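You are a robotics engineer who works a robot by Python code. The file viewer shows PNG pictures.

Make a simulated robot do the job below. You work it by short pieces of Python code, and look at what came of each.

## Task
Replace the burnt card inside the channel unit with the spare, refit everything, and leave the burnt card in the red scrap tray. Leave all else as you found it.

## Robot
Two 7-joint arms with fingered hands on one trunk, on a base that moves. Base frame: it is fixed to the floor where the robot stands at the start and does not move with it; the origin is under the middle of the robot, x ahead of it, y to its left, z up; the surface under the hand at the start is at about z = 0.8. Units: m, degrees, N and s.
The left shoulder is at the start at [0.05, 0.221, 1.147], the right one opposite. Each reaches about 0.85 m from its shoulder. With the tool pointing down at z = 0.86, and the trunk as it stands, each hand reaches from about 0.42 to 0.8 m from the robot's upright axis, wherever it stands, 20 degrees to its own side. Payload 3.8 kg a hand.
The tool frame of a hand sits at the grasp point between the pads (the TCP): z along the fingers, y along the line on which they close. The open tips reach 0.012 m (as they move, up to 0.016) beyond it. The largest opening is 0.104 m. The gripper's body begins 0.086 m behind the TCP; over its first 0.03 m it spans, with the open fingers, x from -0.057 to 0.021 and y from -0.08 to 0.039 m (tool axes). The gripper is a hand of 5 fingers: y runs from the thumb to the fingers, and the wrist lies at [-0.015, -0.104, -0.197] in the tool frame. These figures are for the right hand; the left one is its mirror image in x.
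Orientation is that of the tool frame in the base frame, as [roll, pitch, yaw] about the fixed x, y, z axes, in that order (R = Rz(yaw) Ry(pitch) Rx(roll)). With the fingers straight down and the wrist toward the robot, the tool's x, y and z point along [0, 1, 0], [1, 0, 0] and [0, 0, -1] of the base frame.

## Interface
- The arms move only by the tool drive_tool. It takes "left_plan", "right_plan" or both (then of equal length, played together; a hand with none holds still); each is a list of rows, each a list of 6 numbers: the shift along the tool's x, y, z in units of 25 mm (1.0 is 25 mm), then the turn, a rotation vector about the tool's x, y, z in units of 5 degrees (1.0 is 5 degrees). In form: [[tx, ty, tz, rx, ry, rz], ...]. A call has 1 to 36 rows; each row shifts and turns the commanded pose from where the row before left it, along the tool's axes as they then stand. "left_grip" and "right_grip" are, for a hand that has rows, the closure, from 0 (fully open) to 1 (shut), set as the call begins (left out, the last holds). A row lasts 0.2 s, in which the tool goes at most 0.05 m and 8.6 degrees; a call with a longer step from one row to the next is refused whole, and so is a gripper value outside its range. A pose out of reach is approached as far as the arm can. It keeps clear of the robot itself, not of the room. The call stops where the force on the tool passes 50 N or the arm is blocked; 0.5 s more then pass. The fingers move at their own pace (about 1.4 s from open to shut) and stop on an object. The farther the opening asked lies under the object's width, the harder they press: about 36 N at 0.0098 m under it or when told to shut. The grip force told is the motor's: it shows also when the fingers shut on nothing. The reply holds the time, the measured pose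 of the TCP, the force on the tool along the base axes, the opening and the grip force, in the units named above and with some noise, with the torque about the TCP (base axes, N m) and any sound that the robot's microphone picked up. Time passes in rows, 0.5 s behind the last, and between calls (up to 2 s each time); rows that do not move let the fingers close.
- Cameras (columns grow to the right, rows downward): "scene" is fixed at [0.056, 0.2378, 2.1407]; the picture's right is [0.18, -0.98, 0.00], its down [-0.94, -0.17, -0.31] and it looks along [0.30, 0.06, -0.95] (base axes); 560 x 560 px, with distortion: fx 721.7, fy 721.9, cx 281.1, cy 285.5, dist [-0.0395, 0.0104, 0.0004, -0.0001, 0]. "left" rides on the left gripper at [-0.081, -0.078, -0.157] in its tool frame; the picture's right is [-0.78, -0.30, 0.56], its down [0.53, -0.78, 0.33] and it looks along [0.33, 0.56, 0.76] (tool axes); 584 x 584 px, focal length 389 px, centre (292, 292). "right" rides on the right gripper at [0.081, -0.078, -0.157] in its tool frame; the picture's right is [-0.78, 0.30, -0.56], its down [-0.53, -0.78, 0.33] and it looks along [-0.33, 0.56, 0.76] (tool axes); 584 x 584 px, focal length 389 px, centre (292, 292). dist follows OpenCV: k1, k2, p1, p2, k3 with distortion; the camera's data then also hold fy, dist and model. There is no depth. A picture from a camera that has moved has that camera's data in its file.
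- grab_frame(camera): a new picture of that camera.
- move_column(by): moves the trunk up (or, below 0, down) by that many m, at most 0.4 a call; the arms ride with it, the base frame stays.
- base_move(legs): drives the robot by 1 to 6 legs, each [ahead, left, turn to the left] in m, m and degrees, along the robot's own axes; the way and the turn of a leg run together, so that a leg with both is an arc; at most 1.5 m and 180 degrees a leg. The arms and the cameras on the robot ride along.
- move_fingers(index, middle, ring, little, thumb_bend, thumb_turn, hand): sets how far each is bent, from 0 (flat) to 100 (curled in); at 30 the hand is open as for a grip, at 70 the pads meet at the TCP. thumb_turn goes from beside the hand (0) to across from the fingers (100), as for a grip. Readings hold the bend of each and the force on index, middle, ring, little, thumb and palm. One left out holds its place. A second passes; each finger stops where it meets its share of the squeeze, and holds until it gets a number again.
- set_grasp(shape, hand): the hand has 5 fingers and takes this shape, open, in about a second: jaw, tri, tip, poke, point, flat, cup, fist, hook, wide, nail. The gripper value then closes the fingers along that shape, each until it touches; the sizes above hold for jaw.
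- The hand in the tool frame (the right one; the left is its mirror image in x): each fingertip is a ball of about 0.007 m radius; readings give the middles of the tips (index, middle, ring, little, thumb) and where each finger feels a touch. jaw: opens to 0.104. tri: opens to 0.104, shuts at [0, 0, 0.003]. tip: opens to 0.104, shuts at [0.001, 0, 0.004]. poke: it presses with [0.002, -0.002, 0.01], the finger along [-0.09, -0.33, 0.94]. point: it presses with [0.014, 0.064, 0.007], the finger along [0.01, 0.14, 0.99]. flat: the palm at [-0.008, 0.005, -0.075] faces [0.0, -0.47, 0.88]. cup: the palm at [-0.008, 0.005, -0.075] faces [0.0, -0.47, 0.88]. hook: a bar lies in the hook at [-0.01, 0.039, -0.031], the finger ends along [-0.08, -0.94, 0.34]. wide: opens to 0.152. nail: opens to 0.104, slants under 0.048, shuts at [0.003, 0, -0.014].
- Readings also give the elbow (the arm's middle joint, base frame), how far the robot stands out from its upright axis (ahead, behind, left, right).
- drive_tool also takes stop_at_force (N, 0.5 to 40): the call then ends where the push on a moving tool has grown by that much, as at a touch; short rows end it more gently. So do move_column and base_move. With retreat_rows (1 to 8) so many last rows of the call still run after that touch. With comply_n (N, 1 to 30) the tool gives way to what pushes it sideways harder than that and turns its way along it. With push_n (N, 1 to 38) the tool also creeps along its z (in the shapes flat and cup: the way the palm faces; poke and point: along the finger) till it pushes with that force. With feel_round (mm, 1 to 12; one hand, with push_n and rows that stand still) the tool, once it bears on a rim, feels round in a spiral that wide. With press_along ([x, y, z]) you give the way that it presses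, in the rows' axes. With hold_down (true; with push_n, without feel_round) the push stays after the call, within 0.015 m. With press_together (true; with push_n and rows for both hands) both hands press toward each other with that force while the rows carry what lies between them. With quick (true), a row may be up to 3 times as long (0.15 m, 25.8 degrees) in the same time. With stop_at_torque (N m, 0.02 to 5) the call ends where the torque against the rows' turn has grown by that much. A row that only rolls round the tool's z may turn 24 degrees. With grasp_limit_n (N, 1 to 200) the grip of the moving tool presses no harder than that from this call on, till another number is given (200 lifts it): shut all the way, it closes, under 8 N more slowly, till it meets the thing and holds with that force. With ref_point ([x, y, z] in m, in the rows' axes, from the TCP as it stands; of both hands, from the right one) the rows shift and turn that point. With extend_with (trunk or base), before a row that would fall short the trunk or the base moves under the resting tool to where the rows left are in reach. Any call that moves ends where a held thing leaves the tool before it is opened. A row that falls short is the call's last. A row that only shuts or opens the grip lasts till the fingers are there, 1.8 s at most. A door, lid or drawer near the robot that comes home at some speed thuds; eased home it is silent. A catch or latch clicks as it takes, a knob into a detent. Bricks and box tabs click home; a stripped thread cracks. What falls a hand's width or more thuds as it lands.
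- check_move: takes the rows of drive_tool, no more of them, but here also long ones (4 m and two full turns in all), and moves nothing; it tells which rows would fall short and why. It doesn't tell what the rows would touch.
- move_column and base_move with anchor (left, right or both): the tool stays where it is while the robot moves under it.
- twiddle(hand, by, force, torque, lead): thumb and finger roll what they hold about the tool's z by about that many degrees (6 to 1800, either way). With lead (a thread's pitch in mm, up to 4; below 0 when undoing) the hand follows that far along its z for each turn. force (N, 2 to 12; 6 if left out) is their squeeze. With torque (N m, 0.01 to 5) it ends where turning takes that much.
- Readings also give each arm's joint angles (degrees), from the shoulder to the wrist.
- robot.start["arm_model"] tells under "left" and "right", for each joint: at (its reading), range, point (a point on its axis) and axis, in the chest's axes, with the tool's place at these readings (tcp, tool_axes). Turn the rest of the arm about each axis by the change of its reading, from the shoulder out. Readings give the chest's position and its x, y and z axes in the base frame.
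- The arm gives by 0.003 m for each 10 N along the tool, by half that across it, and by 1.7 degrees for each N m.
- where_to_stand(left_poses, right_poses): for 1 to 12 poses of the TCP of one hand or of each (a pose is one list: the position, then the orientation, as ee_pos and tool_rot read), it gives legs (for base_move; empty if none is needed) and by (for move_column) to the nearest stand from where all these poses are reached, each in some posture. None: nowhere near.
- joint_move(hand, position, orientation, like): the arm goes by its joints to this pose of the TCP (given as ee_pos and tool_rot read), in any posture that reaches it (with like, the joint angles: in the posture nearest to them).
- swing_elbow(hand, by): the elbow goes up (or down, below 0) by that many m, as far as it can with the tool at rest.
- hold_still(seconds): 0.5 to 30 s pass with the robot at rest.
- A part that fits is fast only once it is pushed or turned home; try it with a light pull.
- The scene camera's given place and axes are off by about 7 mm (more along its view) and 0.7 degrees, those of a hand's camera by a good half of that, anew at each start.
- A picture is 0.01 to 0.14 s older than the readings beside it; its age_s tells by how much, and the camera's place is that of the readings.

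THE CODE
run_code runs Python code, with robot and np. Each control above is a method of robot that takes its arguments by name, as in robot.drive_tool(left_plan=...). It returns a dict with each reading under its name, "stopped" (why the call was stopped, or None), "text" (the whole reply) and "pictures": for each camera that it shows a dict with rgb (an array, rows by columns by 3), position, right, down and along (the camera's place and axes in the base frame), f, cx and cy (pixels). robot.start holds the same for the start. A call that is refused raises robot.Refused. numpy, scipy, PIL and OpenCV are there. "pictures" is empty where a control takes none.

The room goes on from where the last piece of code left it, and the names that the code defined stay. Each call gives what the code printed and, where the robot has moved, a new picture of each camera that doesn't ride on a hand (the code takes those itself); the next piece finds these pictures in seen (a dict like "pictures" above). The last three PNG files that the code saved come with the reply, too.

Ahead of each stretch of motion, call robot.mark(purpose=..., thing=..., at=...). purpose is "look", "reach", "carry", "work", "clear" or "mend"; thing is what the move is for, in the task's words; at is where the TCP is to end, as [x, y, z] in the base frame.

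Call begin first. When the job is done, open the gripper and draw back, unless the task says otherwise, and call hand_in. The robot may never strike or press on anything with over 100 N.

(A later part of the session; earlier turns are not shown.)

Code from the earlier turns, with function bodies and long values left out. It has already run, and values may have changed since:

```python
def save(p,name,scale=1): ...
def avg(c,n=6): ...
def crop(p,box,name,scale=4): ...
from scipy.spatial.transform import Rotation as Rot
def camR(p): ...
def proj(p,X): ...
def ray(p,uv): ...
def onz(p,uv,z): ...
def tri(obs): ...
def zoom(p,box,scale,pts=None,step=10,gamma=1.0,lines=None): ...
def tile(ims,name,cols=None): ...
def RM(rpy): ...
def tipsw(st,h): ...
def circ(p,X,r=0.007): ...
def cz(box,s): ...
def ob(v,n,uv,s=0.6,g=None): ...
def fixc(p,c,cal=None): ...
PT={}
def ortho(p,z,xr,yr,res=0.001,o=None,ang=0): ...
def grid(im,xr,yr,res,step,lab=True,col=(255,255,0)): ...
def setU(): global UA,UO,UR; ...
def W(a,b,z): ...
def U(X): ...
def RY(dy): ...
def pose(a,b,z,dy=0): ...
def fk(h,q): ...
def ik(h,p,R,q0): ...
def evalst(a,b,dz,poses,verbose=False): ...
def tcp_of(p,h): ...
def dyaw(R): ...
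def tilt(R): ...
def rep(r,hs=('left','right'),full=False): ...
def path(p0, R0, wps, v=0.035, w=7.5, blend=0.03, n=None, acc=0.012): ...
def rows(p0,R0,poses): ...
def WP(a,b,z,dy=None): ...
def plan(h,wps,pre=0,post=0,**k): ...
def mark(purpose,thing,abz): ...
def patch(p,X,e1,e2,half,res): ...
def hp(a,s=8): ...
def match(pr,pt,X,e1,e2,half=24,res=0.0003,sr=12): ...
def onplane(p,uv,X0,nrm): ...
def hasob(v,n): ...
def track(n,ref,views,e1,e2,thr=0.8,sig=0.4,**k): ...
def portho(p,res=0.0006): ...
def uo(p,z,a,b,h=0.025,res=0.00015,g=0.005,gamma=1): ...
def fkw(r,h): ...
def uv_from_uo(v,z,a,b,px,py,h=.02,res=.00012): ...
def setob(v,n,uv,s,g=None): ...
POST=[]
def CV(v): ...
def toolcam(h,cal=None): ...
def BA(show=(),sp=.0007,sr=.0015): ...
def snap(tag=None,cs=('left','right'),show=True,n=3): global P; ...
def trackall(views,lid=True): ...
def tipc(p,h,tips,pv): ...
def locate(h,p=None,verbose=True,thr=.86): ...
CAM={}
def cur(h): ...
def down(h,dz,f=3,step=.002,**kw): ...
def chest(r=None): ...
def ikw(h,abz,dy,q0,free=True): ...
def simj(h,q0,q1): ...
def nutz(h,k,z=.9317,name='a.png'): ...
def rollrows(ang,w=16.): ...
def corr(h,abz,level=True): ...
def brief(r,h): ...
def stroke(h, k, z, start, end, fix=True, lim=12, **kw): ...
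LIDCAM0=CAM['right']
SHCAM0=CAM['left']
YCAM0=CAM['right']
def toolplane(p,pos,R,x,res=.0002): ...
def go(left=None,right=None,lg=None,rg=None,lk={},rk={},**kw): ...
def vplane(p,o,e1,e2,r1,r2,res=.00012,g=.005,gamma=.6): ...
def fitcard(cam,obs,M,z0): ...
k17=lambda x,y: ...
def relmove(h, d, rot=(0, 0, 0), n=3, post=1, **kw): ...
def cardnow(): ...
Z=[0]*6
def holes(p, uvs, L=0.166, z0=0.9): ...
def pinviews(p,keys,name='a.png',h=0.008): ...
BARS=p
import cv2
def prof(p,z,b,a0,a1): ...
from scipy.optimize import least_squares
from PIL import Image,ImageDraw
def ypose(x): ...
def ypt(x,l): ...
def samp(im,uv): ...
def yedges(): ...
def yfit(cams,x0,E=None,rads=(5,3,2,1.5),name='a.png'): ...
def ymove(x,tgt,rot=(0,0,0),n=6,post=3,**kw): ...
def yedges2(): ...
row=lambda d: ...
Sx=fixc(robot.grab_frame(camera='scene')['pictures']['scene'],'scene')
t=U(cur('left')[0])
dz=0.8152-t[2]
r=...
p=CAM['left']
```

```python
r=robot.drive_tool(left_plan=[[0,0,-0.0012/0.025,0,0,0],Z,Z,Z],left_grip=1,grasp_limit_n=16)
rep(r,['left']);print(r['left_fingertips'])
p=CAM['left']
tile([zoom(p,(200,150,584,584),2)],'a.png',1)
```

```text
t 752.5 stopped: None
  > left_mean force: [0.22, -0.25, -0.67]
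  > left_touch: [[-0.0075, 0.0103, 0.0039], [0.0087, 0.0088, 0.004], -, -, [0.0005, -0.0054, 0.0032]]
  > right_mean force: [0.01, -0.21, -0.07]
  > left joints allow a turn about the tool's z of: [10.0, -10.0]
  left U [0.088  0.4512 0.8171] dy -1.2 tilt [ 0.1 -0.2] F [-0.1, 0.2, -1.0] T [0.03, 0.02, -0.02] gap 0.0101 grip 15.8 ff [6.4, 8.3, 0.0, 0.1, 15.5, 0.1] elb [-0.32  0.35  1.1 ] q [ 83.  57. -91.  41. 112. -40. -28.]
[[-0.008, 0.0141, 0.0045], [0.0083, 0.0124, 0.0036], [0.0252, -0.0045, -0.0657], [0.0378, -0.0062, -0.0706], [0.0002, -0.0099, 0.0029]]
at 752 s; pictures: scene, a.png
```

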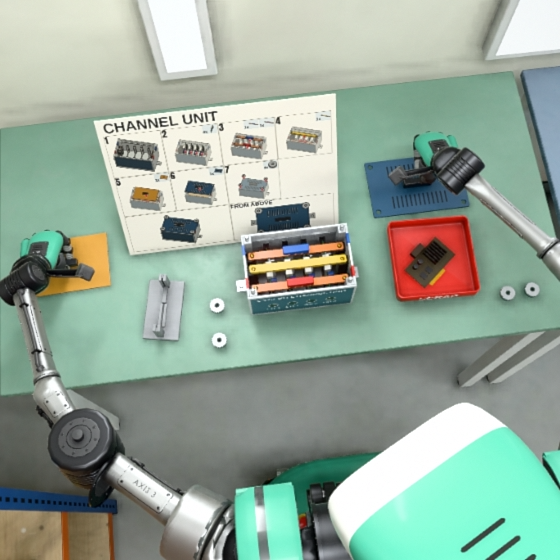

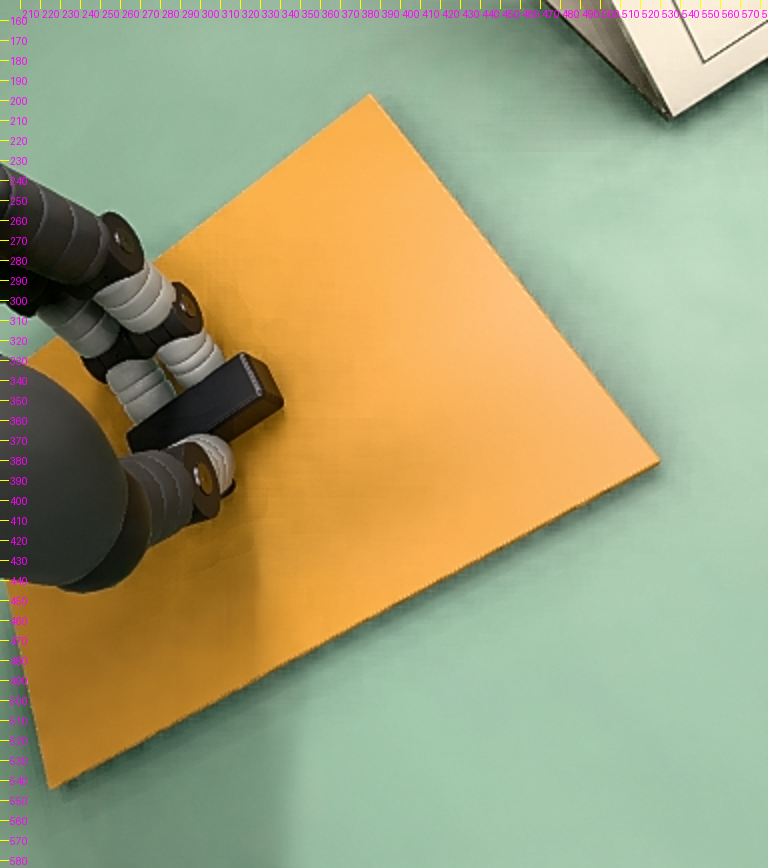

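```python
mark('carry','orange sheet',(-0.002,0,0.911))
r=go(left=[WP(0.088,0.4512,0.865,-1.2),WP(0.06,0.42,0.945,-1),WP(0.005,0.25,0.96,0),WP(-0.002,0.02,0.96,0),WP(-0.002,0,0.945,0)],lk=dict(post=3))
print(r['left_fingertips'])
locate('left');p=CAM['left']
save(p,'l.png',1.5)
```

```text
t 757.1 stopped: None
  > left_mean force: [-0.25, 0.22, -0.53]
  > left_touch: [[-0.0077, 0.009, 0.0028], [0.009, 0.0089, 0.004], -, -, [0.001, -0.006, 0.0021]]
  > right_mean force: [0.15, -0.2, -0.01]
  > left joints allow a turn about the tool's z of: [200.0, -130.0]
  left U [-0.0028 -0.0014  0.9445] dy -0.0 tilt [-0.2  0.1] F [0.1, -0.4, -0.6] T [0.01, 0.01, 0.0] gap 0.0098 grip 16.3 ff [5.5, 8.8, 0.0, 0.1, 15.4, 0.1] elb [-0.27  0.3   1.17] q [105.  44. -98. 112.  58. -72.  74.]
[[-0.0081, 0.0142, 0.0037], [0.0083, 0.0124, 0.0036], [0.0242, -0.0046, -0.0652], [0.0378, -0.0062, -0.0706], [0.0011, -0.0099, 0.0026]]
  loc left [-0.0028 -0.0014  0.9445] dy -0.02 [-0.15  0.07] n 10 rms 0.14 raw [-0.0031 -0.0003  0.9441]
at 757 s; pictures: scene, l.png
```

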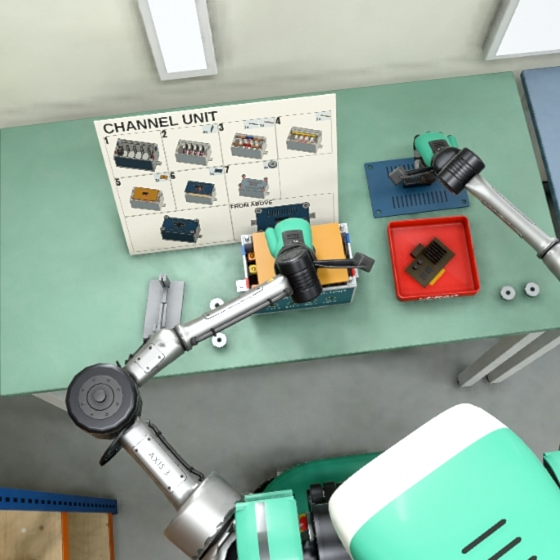

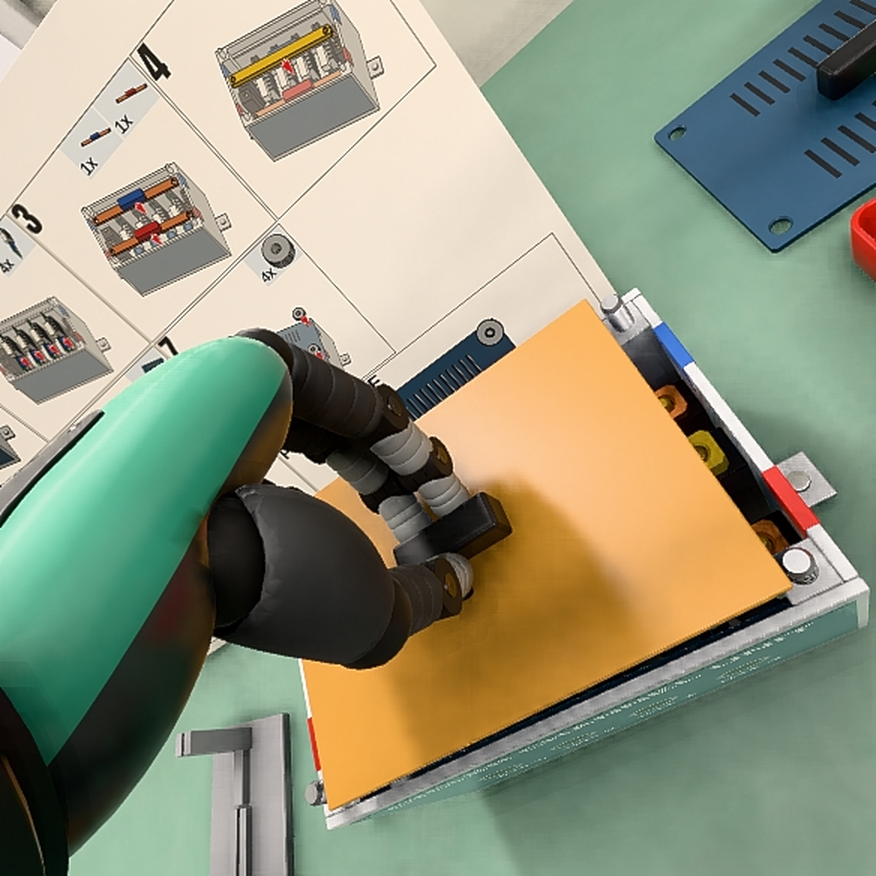

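```python
def efit(cams,x0,E,chan,rads=(6,3,2,1.5),name='a.png',free=None,sc=2,thr=1.0):
    x=np.array(x0,float)
    ims={k:cv2.GaussianBlur(np.asarray(c['rgb']).astype(np.float32),(0,0),0.6) for k,c in cams.items()}
    for rad in rads:
        obs=[]
        for k,l,d in E:
            c=cams[k]; u=np.array(proj(c,ypt(x,l))).ravel(); u2=np.array(proj(c,ypt(x,np.array(l)+0.001*np.array(d)))).ravel()
            if u.min()<8 or u.max()>575: continue
            t=(u2-u)/np.linalg.norm(u2-u); n=np.array([-t[1],t[0]])
            ss=np.arange(-rad,rad+.01,0.2)
            v=sum(samp(ims[k],u+ss[:,None]*n+o*t) for o in (-2,-1,0,1,2))/5
            g=np.abs(np.gradient(v@np.array(chan))); i=int(np.argmax(g))
            if 0<i<len(g)-1 and g[i]>thr: obs.append((k,l,n,u+ss[i]*n))
        res=lambda y: np.array([n@(np.array(proj(cams[k],ypt(y,l))).ravel()-q) for k,l,n,q in obs])
        x=least_squares(res,x,loss='soft_l1',f_scale=0.3,x_scale=[.001]*3+[1]*3).x
    rr=res(x); print('n',len(obs),'med',np.median(np.abs(rr)).round(2),'x',x.round(4))
    out=[]
    for k,c in cams.items():
        uv=np.array([np.array(proj(c,ypt(x,l))).ravel() for kk,l,d in E if kk==k]); lo=(uv.min(0)-20).astype(int).clip(0); hi=(uv.max(0)+20).astype(int).clip(0,584)
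        im=Image.fromarray(np.asarray(c['rgb'])).crop((*lo,*hi)); im=im.resize((im.width*sc,im.height*sc),Image.BICUBIC); dr=ImageDraw.Draw(im)
        for u in uv:
            q=(u-lo+0.5)*sc; dr.ellipse((q[0]-1.5,q[1]-1.5,q[0]+1.5,q[1]+1.5),fill=(255,0,255))
        out.append(im)
    tile(out,name,2)
    return x
SA,SB=0.0568,0.080
ES=[('left',(SA,b,0),(0,1,0)) for b in list(np.linspace(-0.077,0.0,12))+[0.045,0.05]]+[('left',(a,-SB,0),(1,0,0)) for a in np.linspace(-0.053,0.053,14)]+[('left',(-SA,b,-0.002),(0,1,0)) for b in np.linspace(-0.077,0.077,18)]+[('left',(a,SB,0),(1,0,0)) for a in np.linspace(-0.054,-0.01,8)]
SX=efit({'left':p},[-0.001,-0.001,0.932,0,0,0],ES,(1,0,-1),rads=(10,5,3,2,1.5),sc=3)
for sa in(1,-1):
    for sb in (1,-1): print(U(ypt(SX,(sa*SA,sb*SB,-0.002))).round(4))
tile([uo(BARS,0.914,sa*0.052,sb*0.086,0.014,0.00007,0.002) for sa,sb in((-1,-1),(-1,1))]+[uo(p,0.914,-0.052,-0.086,0.014,0.00007,0.002),uo(YCAM0,0.914,0.052,0.086,0.014,0.00007,0.002),uo(YCAM0,0.914,-0.052,0.086,0.014,0.00007,0.002),uo(SHCAM0,0.914,0.052,-0.086,0.014,0.00007,0.002)],'b.png',3)
```

```text
n 53 med 0.23 x [-0.001  -0.0034  0.9336  0.9775  0.1466  1.0787]
[0.0543 0.0777 0.9328]
[ 0.0573 -0.0823  0.9301]
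[-0.0593  0.0755  0.9331]
[-0.0563 -0.0844  0.9303]
at 757 s; pictures: b.png
```

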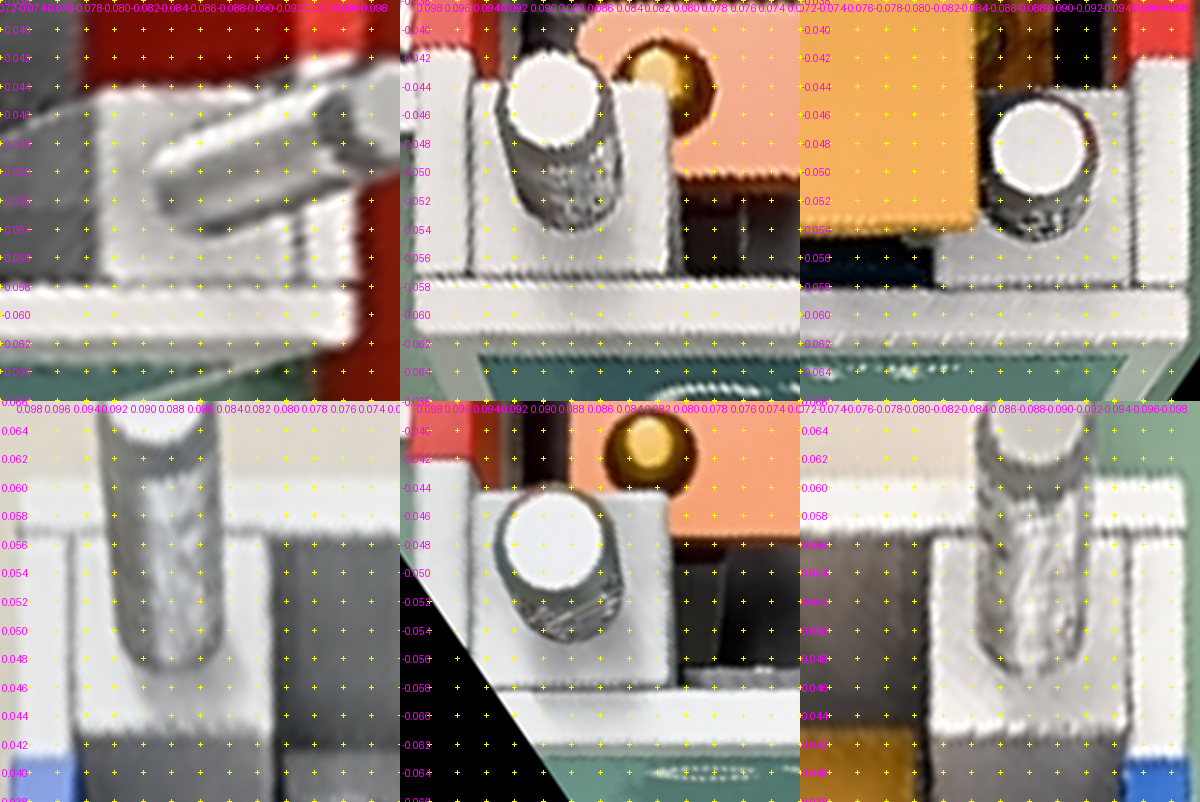

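```python
def omove(h,thing,x,tgt,rot=(0,0,0),n=6,post=3,purpose='carry',**kw):
    c,R=ypose(x); t=U(cur(h)[0])
    Rd=Rot.from_rotvec(np.radians(rot)).as_matrix()@R.T
    tn=np.array(tgt)-Rd@(c-t)
    mark(purpose,thing,tuple(tn))
    return relmove(h,tuple(tn-t),tuple(np.degrees(Rot.from_matrix(Rd).as_rotvec())),n=n,post=post,**kw)
def corners(x):
    for nm,sa,sb in (('BL',1,1),('BR',1,-1),('FL',-1,1),('FR',-1,-1)): print(nm,U(ypt(x,(sa*SA,sb*SB,-0.002))).round(4),end=' ')
    print()
r=omove('left','orange sheet',SX,(-0.0002,0,0.9207),(1.0,-1.2,0),n=4)
locate('left');p=CAM['left']
SX=efit({'left':p},[0,0,0.9207,1,-1.2,0],ES,(1,0,-1),rads=(6,3,2,1.5),sc=3);corners(SX)
```

```text
t 758.5 stopped: None
  > left_mean force: [-0.19, 0.26, -0.98]
  > left_touch: [[-0.0083, 0.0098, 0.003], [0.0091, 0.0088, 0.0043], -, -, [0.0006, -0.0067, 0.0027]]
  > right_mean force: [-0.05, -0.16, 0.18]
  > left joints allow a turn about the tool's z of: [210.0, -130.0]
  left U [-0.0016  0.0029  0.9323] dy -1.0 tilt [ 1.1 -0.1] F [-0.2, 0.2, -1.0] T [0.01, -0.02, -0.01] gap 0.0098 grip 16.6 ff [5.5, 8.6, 0.0, 0.1, 15.2, 0.0] elb [-0.27  0.31  1.17] q [103.  46. -99. 113.  54. -70.  74.]
  loc left [-0.0016  0.0029  0.9322] dy -1.00 [ 1.11 -0.11] n 10 rms 0.13 raw [-0.0004  0.0034  0.9333]
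n 54 med 0.19 x [ 0.0003  0.0008  0.9213  0.8341 -1.184   0.0866]
BL [0.057  0.0809 0.9217] BR [ 0.0573 -0.0791  0.9193] FL [-0.0565  0.0808  0.9193] FR [-0.0563 -0.0792  0.917 ]
at 759 s; pictures: scene
```

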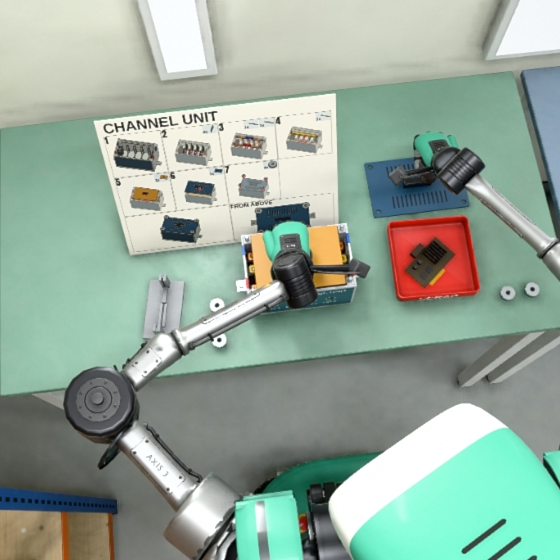

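```python
Rt=cur('left')[1]
mark('carry','orange sheet',(-0.002,0.0022,0.909))
r=robot.drive_tool(left_plan=[row((-0.0005,-0.0006,-0.001))]+[row((0,0,-0.0015))]*6+[row((0,0,-0.002))]*3,stop_at_force=2.5)
rep(r,['left']);print(r['left_fingertips'])
locate('left');p=CAM['left']
save(p,'l.png',1.5)
tile([zoom(p,(370,150,450,230),6),zoom(p,(480,340,560,420),6),zoom(p,(190,490,270,570),6)],'b.png',3)
```

```text
t 760.9 stopped: None
  > left_touch: [[-0.0076, 0.0093, 0.0025], [0.0091, 0.0091, 0.0038], -, -, [-0.0003, -0.0055, 0.0027]]
  > left joints allow a turn about the tool's z of: [210.0, -120.0]
  left U [-0.0021  0.0025  0.9158] dy -1.0 tilt [ 1.1 -0.1] F [-0.4, -0.3, -0.5] T [0.0, 0.01, -0.01] gap 0.0102 grip 15.9 ff [6.0, 8.7, 0.0, 0.1, 15.4, 0.1] elb [-0.27  0.31  1.15] q [ 101.   46. -100.  113.   52.  -69.   76.]
[[-0.0081, 0.0142, 0.0037], [0.0083, 0.0124, 0.0036], [0.0242, -0.0046, -0.0652], [0.0378, -0.0062, -0.0706], [0.0011, -0.0099, 0.0026]]
  loc left [-0.0021  0.0025  0.9158] dy -1.01 [ 1.15 -0.12] n 12 rms 0.13 raw [-0.0015  0.0035  0.9155]
at 761 s; pictures: scene, l.png, b.png
```

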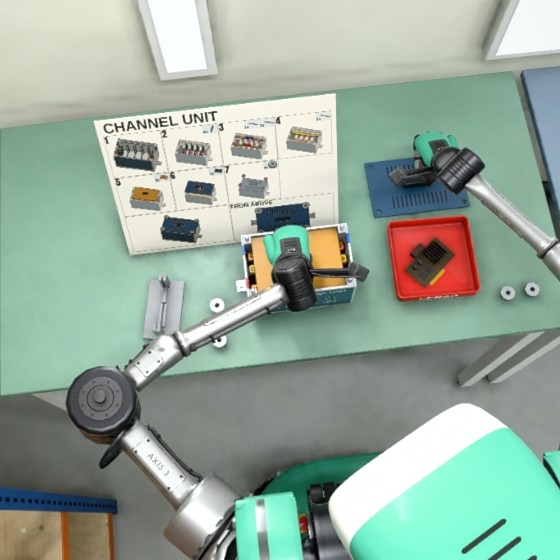

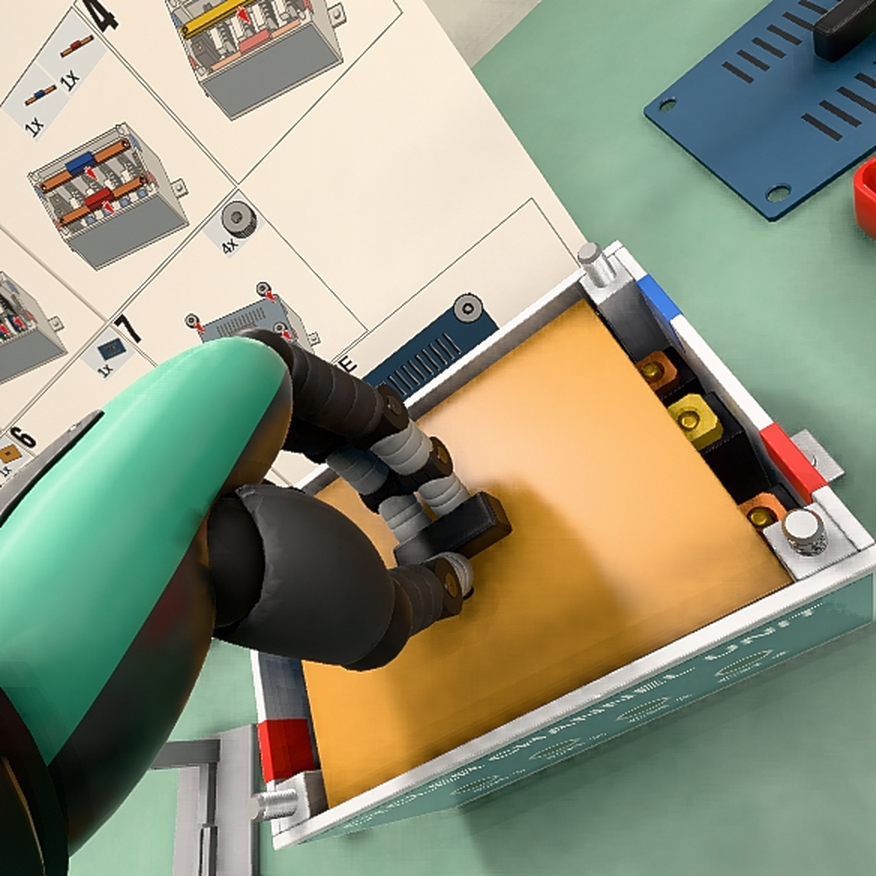

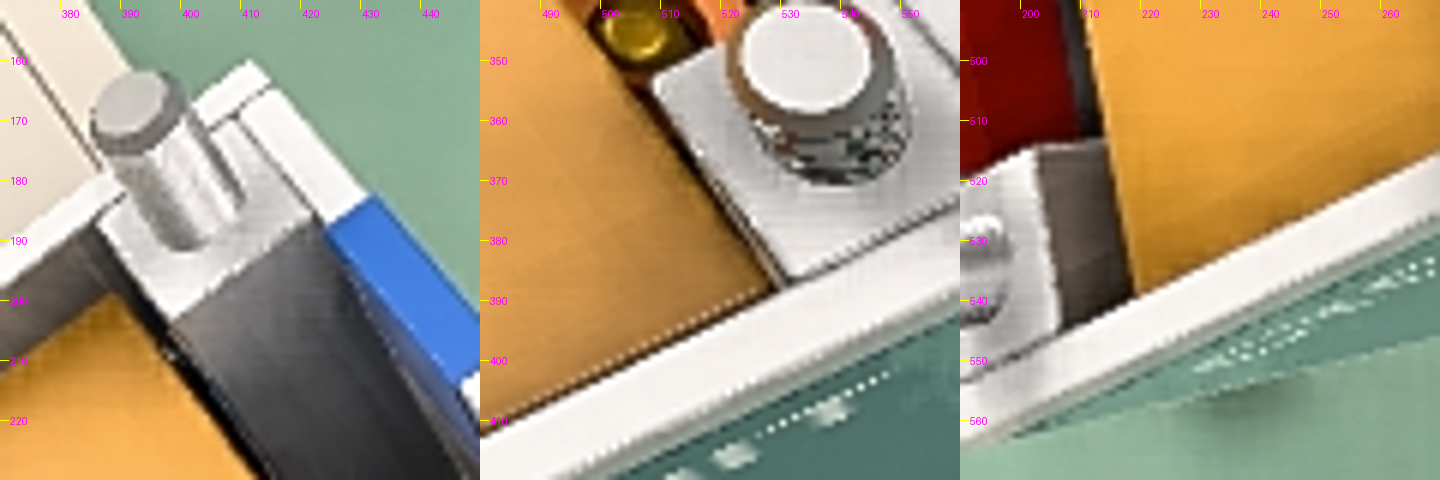

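```python
Rt=cur('left')[1]
def rowr(d,rot): return list(Rt.T@(UR@np.array(d))/0.025)+list(Rt.T@(UR@np.array(rot))/5)
r=robot.drive_tool(left_plan=[rowr((0.0001,0,-0.0017),(-0.42,0.6,0))]*2+[row((0,0,-0.0015))]*5,stop_at_force=4)
rep(r,['left']);print(r['left_fingertips'])
locate('left');p=CAM['left']
tile([zoom(p,(200,150,584,584),2),zoom(SHCAM0,(200,150,584,584),2)],'a.png',2)
tile([uo(q_,0.898,0.02,-0.05,0.045,0.00015,0.005) for q_ in (p,SHCAM0)],'b.png',2)
```

```text
t 763.0 stopped: stopped in row 7 (left hand): the force on the tool changed by as much as was asked; the commanded pose now lies on the row's line, as far along as the tool got
  > left_touch: [[-0.0082, 0.0085, 0.0032], [0.0094, 0.0098, 0.004], -, -, [0.0009, -0.005, 0.0036]]
  > left joints allow a turn about the tool's z of: [200.0, -130.0]
  > stopped in row 7 (left hand): the force on the tool changed by as much as was asked; the commanded pose now lies on the row's line, as far along as the tool got
  left U [-0.0018  0.0026  0.9086] dy -1.0 tilt [ 0.4 -0.7] F [-1.0, 0.6, -1.1] T [-0.01, -0.04, 0.03] gap 0.0105 grip 15.9 ff [5.9, 8.8, 0.1, 0.0, 15.5, 0.0] elb [-0.26  0.31  1.15] q [ 100.   46. -100.  112.   52.  -68.   75.]
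[[-0.0081, 0.0142, 0.0037], [0.0083, 0.0124, 0.0036], [0.0242, -0.0046, -0.0652], [0.0378, -0.0062, -0.0706], [0.0011, -0.0099, 0.0026]]
  loc left [-0.0018  0.0026  0.9086] dy -1.05 [ 0.37 -0.68] n 9 rms 0.13 raw [-0.0008  0.0024  0.909 ]
at 763 s; pictures: scene, a.png, b.png
```

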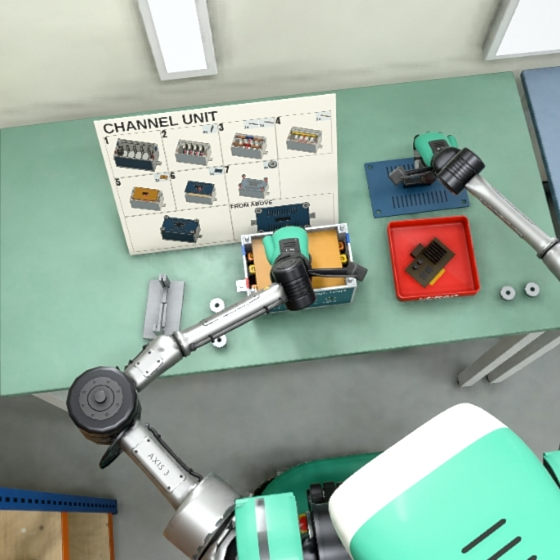

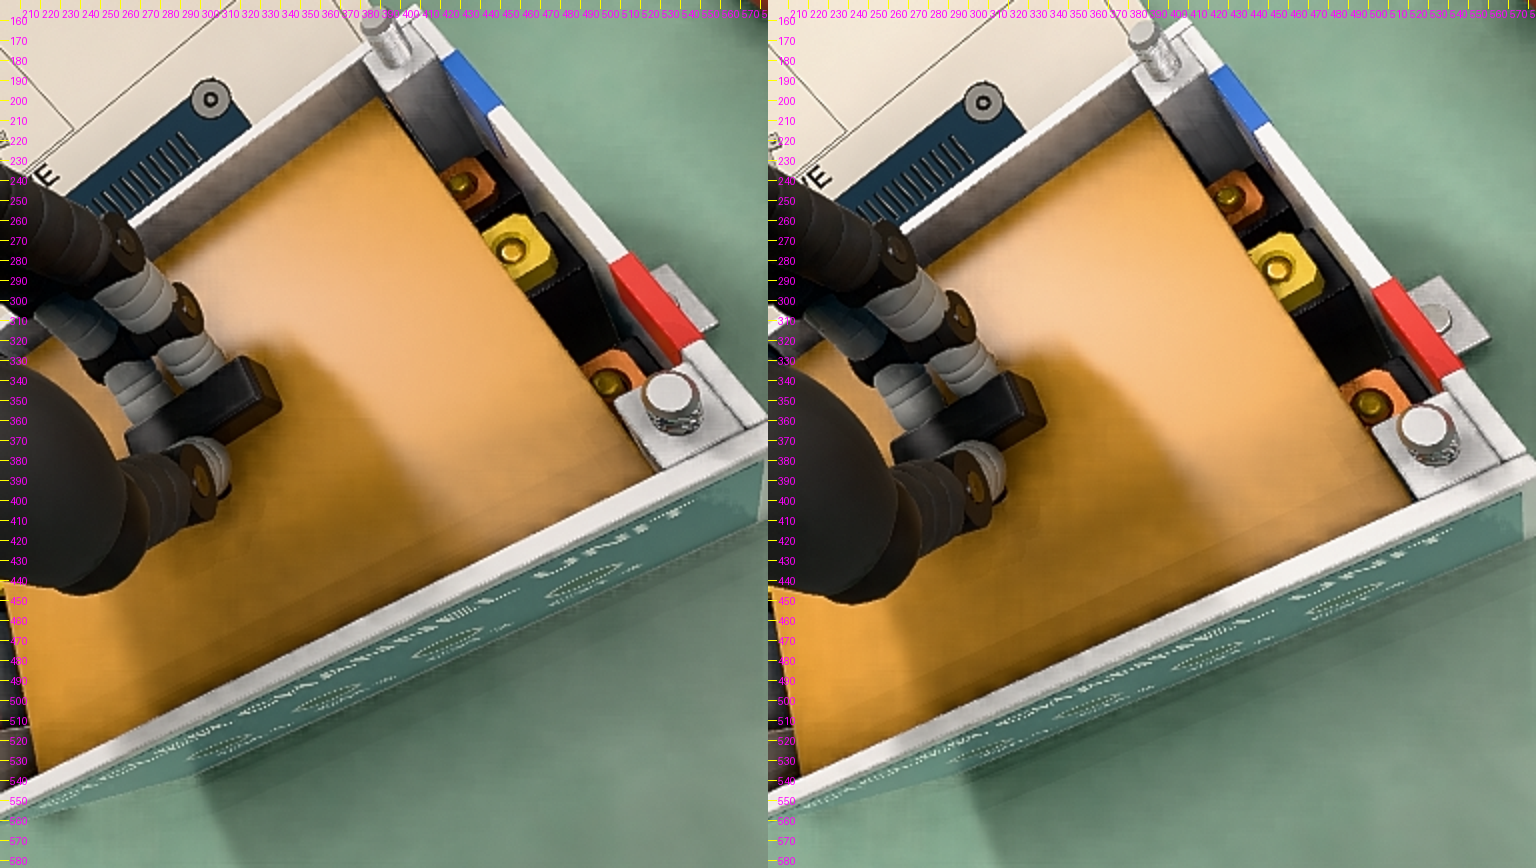

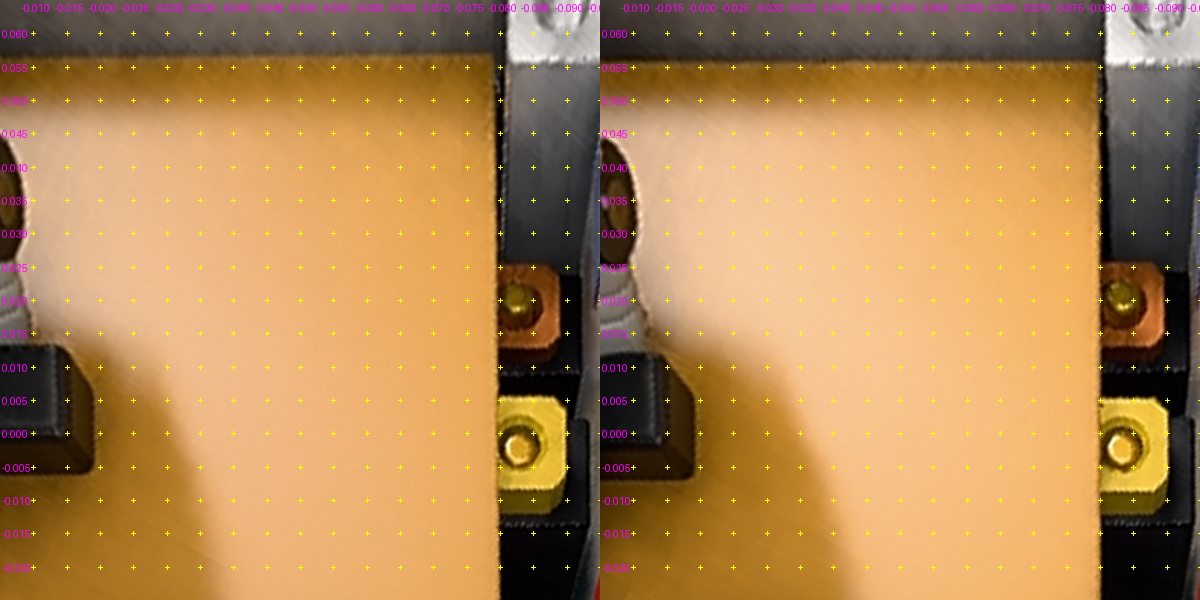

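```python
mark('clear','orange sheet',(-0.035,0.205,0.95))
r=go(left=[WP(-0.002,0.003,0.95,-1),WP(-0.02,0.1,0.962,-22),WP(-0.035,0.205,0.95,-50)],lg=0.7,lk=dict(pre=2,post=1))
mark('reach','lid',(0.173,-0.268,0.82))
r=robot.set_grasp(shape='tri',hand='right')
locate('right');locate('left')
p=CAM['right']; save(CAM['left'],'l.png',1.5)
tile([uo(p,0.823,0.173,-0.268,0.04,0.00016,0.005),uo(p,0.804,0.173,-0.268,0.11,0.00044,0.02)],'a.png',2)
save(LIDCAM0,'r.png',1.5)
```

```text
t 766.7 stopped: None
  > left joints allow a turn about the tool's z of: [140.0, -190.0]
  left U [-0.0347  0.2061  0.9493] dy -49.8 tilt [-0.3 -0.6] F [-0.1, -0.5, -0.1] T [-0.01, 0.01, 0.01] gap 0.0316 grip 0.1 ff [0.0, 0.0, 0.0, 0.0, 0.0, 0.0] elb [-0.4   0.4   1.15] q [ 99.  78. -91. 102. 109. -57. -32.]
  loc right [ 0.1743 -0.2669  0.8585] dy 0.59 [-0.12  0.3 ] n 0 rms 0.00 raw [ 0.1743 -0.2669  0.8585]
  loc left [-0.0348  0.2061  0.9491] dy -49.70 [-0.37 -0.42] n 20 rms 0.23 raw [-0.0339  0.2069  0.9483]
at 768 s; pictures: scene, l.png, a.png, r.png
```

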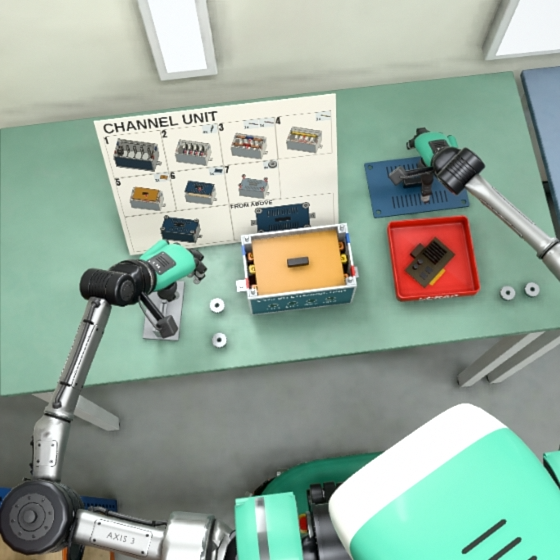

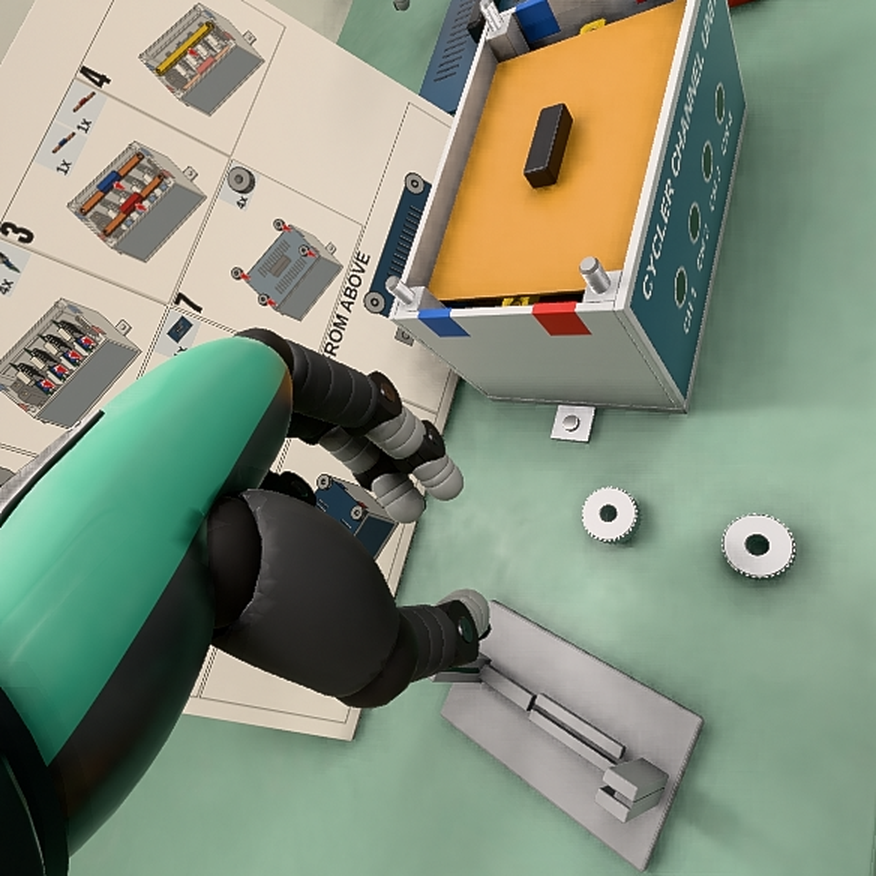

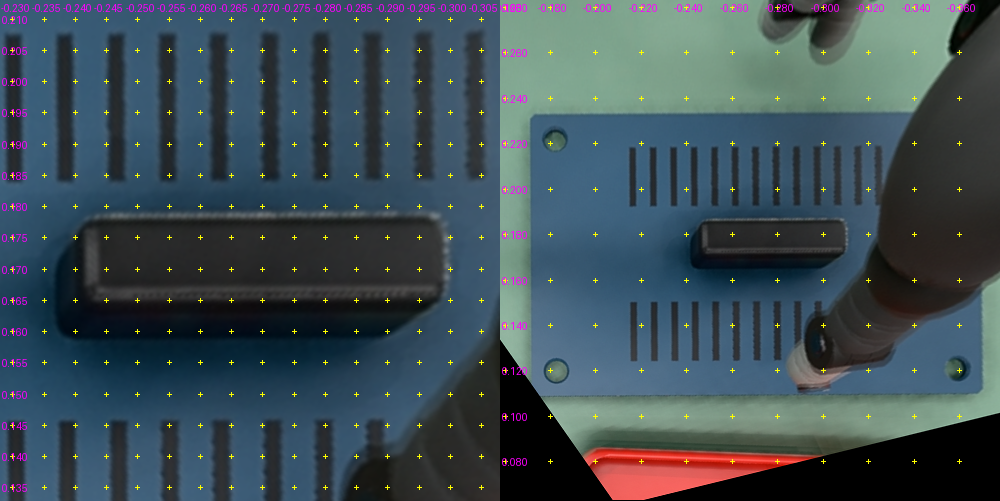

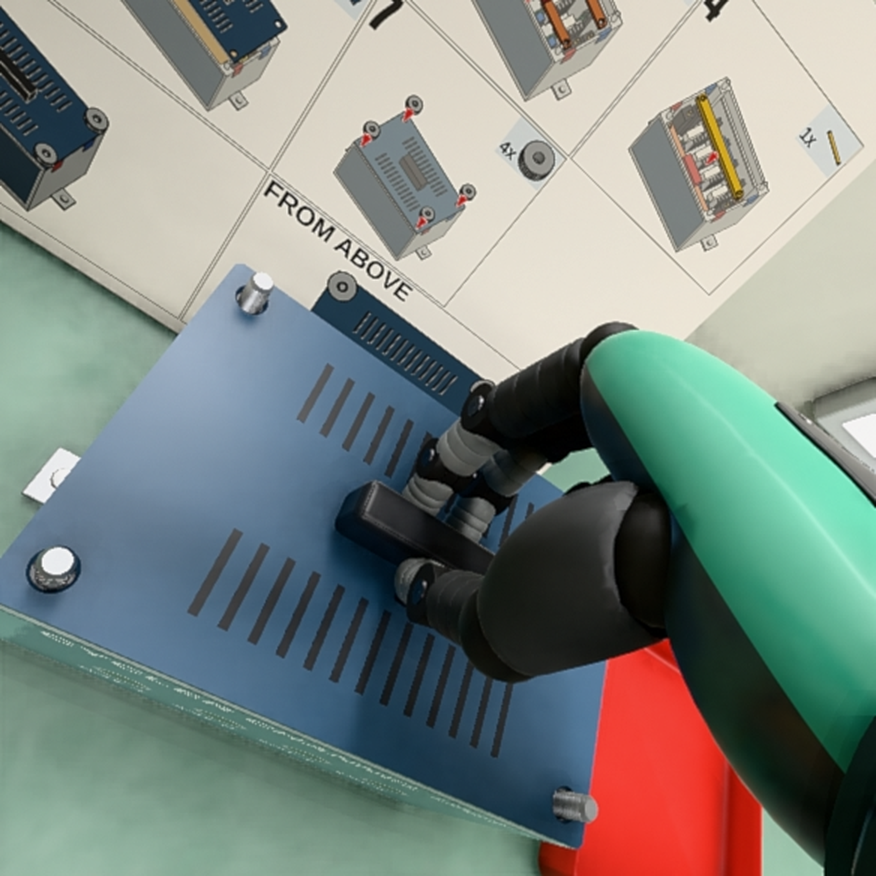

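```python
r=go(right=[WP(0.17,-0.2706,0.84,0.25),WP(0.17,-0.2706,0.819,0.25)],rg=0.7,rk=dict(post=2))
r=robot.drive_tool(right_plan=[Z]*4,right_grip=1,grasp_limit_n=22)
rep(r,['right']);print(r['right_fingertips'])
p=CAM['right']; LG0=p; save(p,'r.png',1.5)
```

```text
t 772.7 stopped: None
  > left_mean force: [0.07, -0.25, 0.34]
  > right_mean force: [-0.07, 0.13, 0.06]
  > right joints allow a turn about the tool's z of: [50.0, -20.0]
  right U [ 0.1712 -0.2706  0.8199] dy 0.1 tilt [-0.2 -0.3] F [0.6, 0.7, 0.0] T [0.01, 0.01, -0.01] gap 0.0315 grip 0.1 ff [0.0, 0.0, 0.0, 0.0, 0.0, 0.0] elb [-0.22 -0.43  1.09] q [  86.   26.  -93.   56. -119.   47. -137.]
t 774.7 stopped: None
  > left_mean force: [-0.05, 0.02, -0.17]
  > right_mean force: [-0.1, -0.18, 0.18]
  > right_touch: [[0.0094, 0.0077, 0.0039], [-0.0078, 0.0088, 0.0031], -, -, [0.0002, -0.0081, 0.0029]]
  > right joints allow a turn about the tool's z of: [50.0, -20.0]
  right U [ 0.1713 -0.2707  0.8195] dy 0.0 tilt [-0.1 -0.3] F [-0.3, -0.2, 0.0] T [0.02, -0.01, -0.02] gap 0.01 grip 22.4 ff [11.1, 9.8, 0.0, 0.0, 21.2, 0.1] elb [-0.22 -0.43  1.09] q [  86.   26.  -93.   56. -119.   47. -137.]
[[0.009, 0.0117, 0.004], [-0.0085, 0.0117, 0.003], [-0.0259, -0.0074, -0.0627], [-0.036, -0.0066, -0.0681], [-0.0004, -0.0135, 0.0028]]
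at 775 s; pictures: scene, r.png
```

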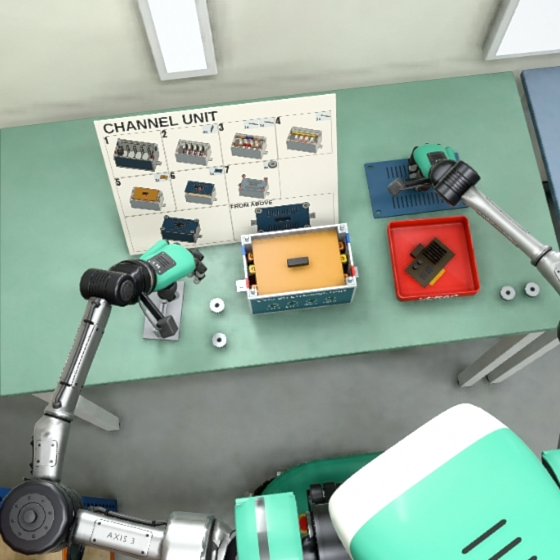

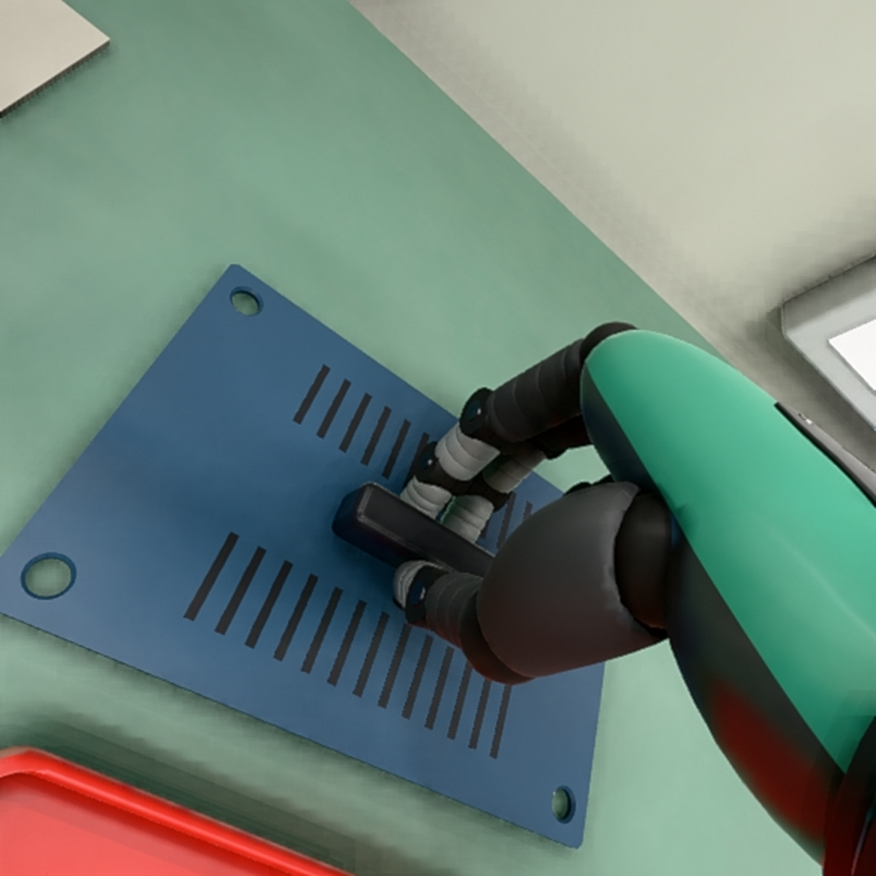

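```python
mark('carry','lid',(0,0,0.9325))
r=go(right=[WP(0.1713,-0.2707,0.87,0),WP(0.02,-0.245,0.958,0),WP(0.0,-0.025,0.968,0),WP(0.0,0,0.955,0)],rk=dict(post=3))
locate('right');locate('left')
pr,pl_=CAM['right'],CAM['left']
save(pr,'r.png',1.5)
LA,LB=0.0617,0.0987
EL=[('right',(LA,b,0),(0,1,0)) for b in np.linspace(0.03,0.093,10)]+[('right',(a,LB,0),(1,0,0)) for a in np.linspace(-0.04,0.056,14)]+[('right',(a,-LB,0),(1,0,0)) for a in np.linspace(-0.056,-0.01,8)]
tile([zoom(pr,(140,170,200,230),7),zoom(pr,(0,350,70,410),7),zoom(pr,(345,505,405,565),7)],'a.png',3)
```

```text
t 778.6 stopped: None
  > left_mean force: [-0.21, -0.04, -0.08]
  > right_mean force: [0.06, -0.17, -2.64]
  > right_touch: [[0.0084, 0.0085, 0.004], [-0.0075, 0.0079, 0.0034], -, -, [0.001, -0.0083, 0.0027]]
  > right joints allow a turn about the tool's z of: [70.0, -50.0]
  right U [-0.0013 -0.0016  0.9548] dy 0.2 tilt [0.4 0.1] F [-0.6, -0.1, -2.7] T [-0.02, 0.0, 0.01] gap 0.0091 grip 22.6 ff [11.1, 9.5, 0.0, 0.1, 20.5, 0.1] elb [-0.2  -0.33  1.15] q [  99.    8.  -91.   87. -126.   83.  -98.]
  loc right [-0.0013 -0.0016  0.9548] dy 0.20 [0.44 0.11] n 9 rms 0.10 raw [-0.0015 -0.0014  0.954 ]
  loc left [-0.0346  0.2063  0.9489] dy -49.70 [-0.39 -0.41] n 12 rms 0.26 raw [-0.0337  0.2071  0.9481]
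at 779 s; pictures: scene, r.png, a.png
```

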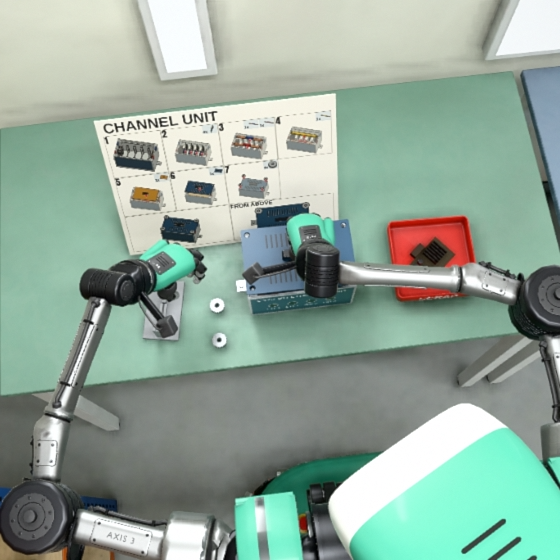

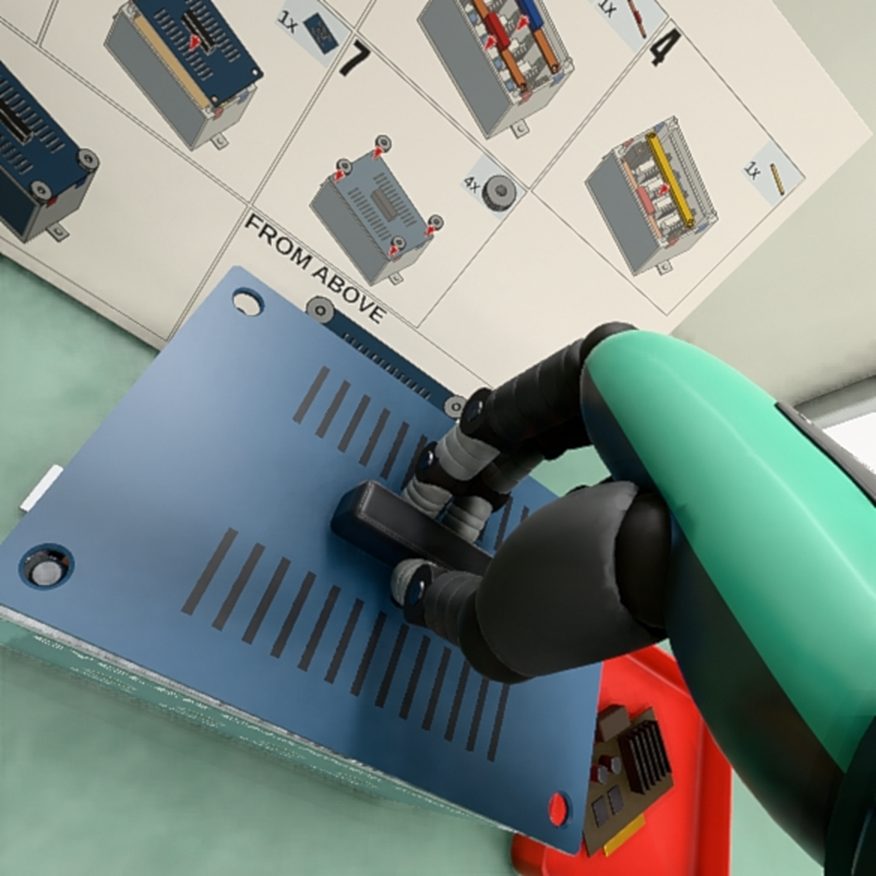

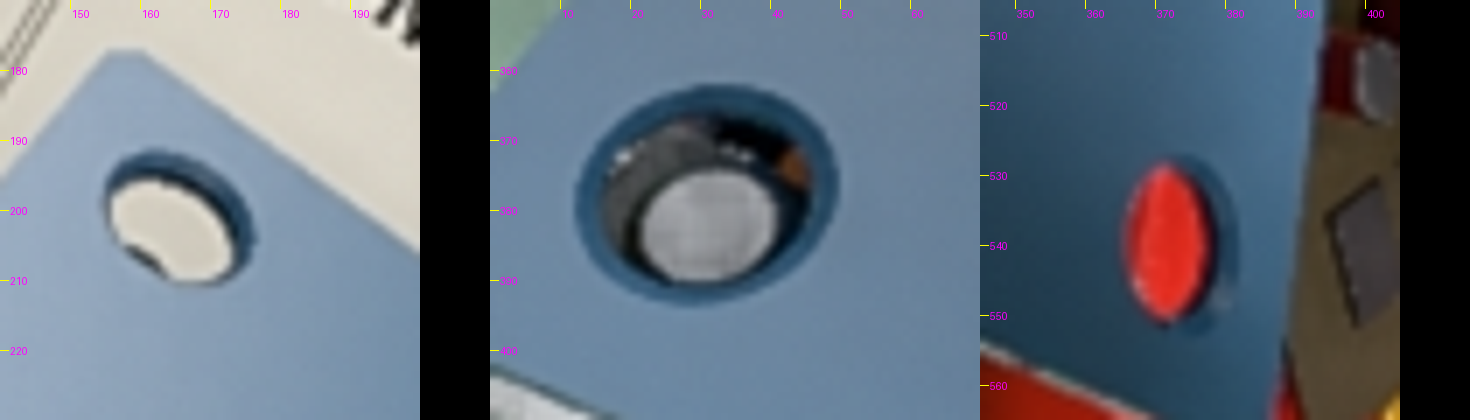

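```python
LH={'BL':(165.5,201),'FL':(31,377.8),'FR':(373.5,540)}
LP_={'BL':(0.0508,0.088,0),'FL':(-0.0508,0.088,0),'FR':(-0.0508,-0.088,0),'BR':(0.0508,-0.088,0)}
def lidfit(p,LH,z0):
    f=lambda y: np.concatenate([np.array(proj(p,ypt(y,LP_[k]))).ravel()-np.array(v) for k,v in LH.items()])
    x=least_squares(f,[0,0,z0,0,0,0],x_scale=[.001]*3+[1]*3).x
    print(x.round(4)); print({k:U(ypt(x,LP_[k])).round(4) for k in LP_})
    return x
LX=lidfit(pr,LH,0.939)
print(U(np.array(onz(pr,(31.2,382.3),0.928))))
tile([uo(pl_,0.9395,sa*0.0508,0.088,0.012,0.00006,0.002) for sa in (1,-1)]+[uo(pl_,0.9395,0.0508,-0.088,0.012,0.00006,0.002)],'a.png',3)
save(pl_,'l.png',1.5)
```

```text
[-0.0019 -0.0002  0.9402  0.6459  1.0446 -0.6566]
{'BL': array([0.0499, 0.0873, 0.9403]), 'FL': array([-0.0517,  0.0884,  0.9421]), 'FR': array([-0.0537, -0.0876,  0.9401]), 'BR': array([ 0.0478, -0.0887,  0.9383])}
[-0.0508  0.0883  0.928 ]
at 779 s; pictures: a.png, l.png
```

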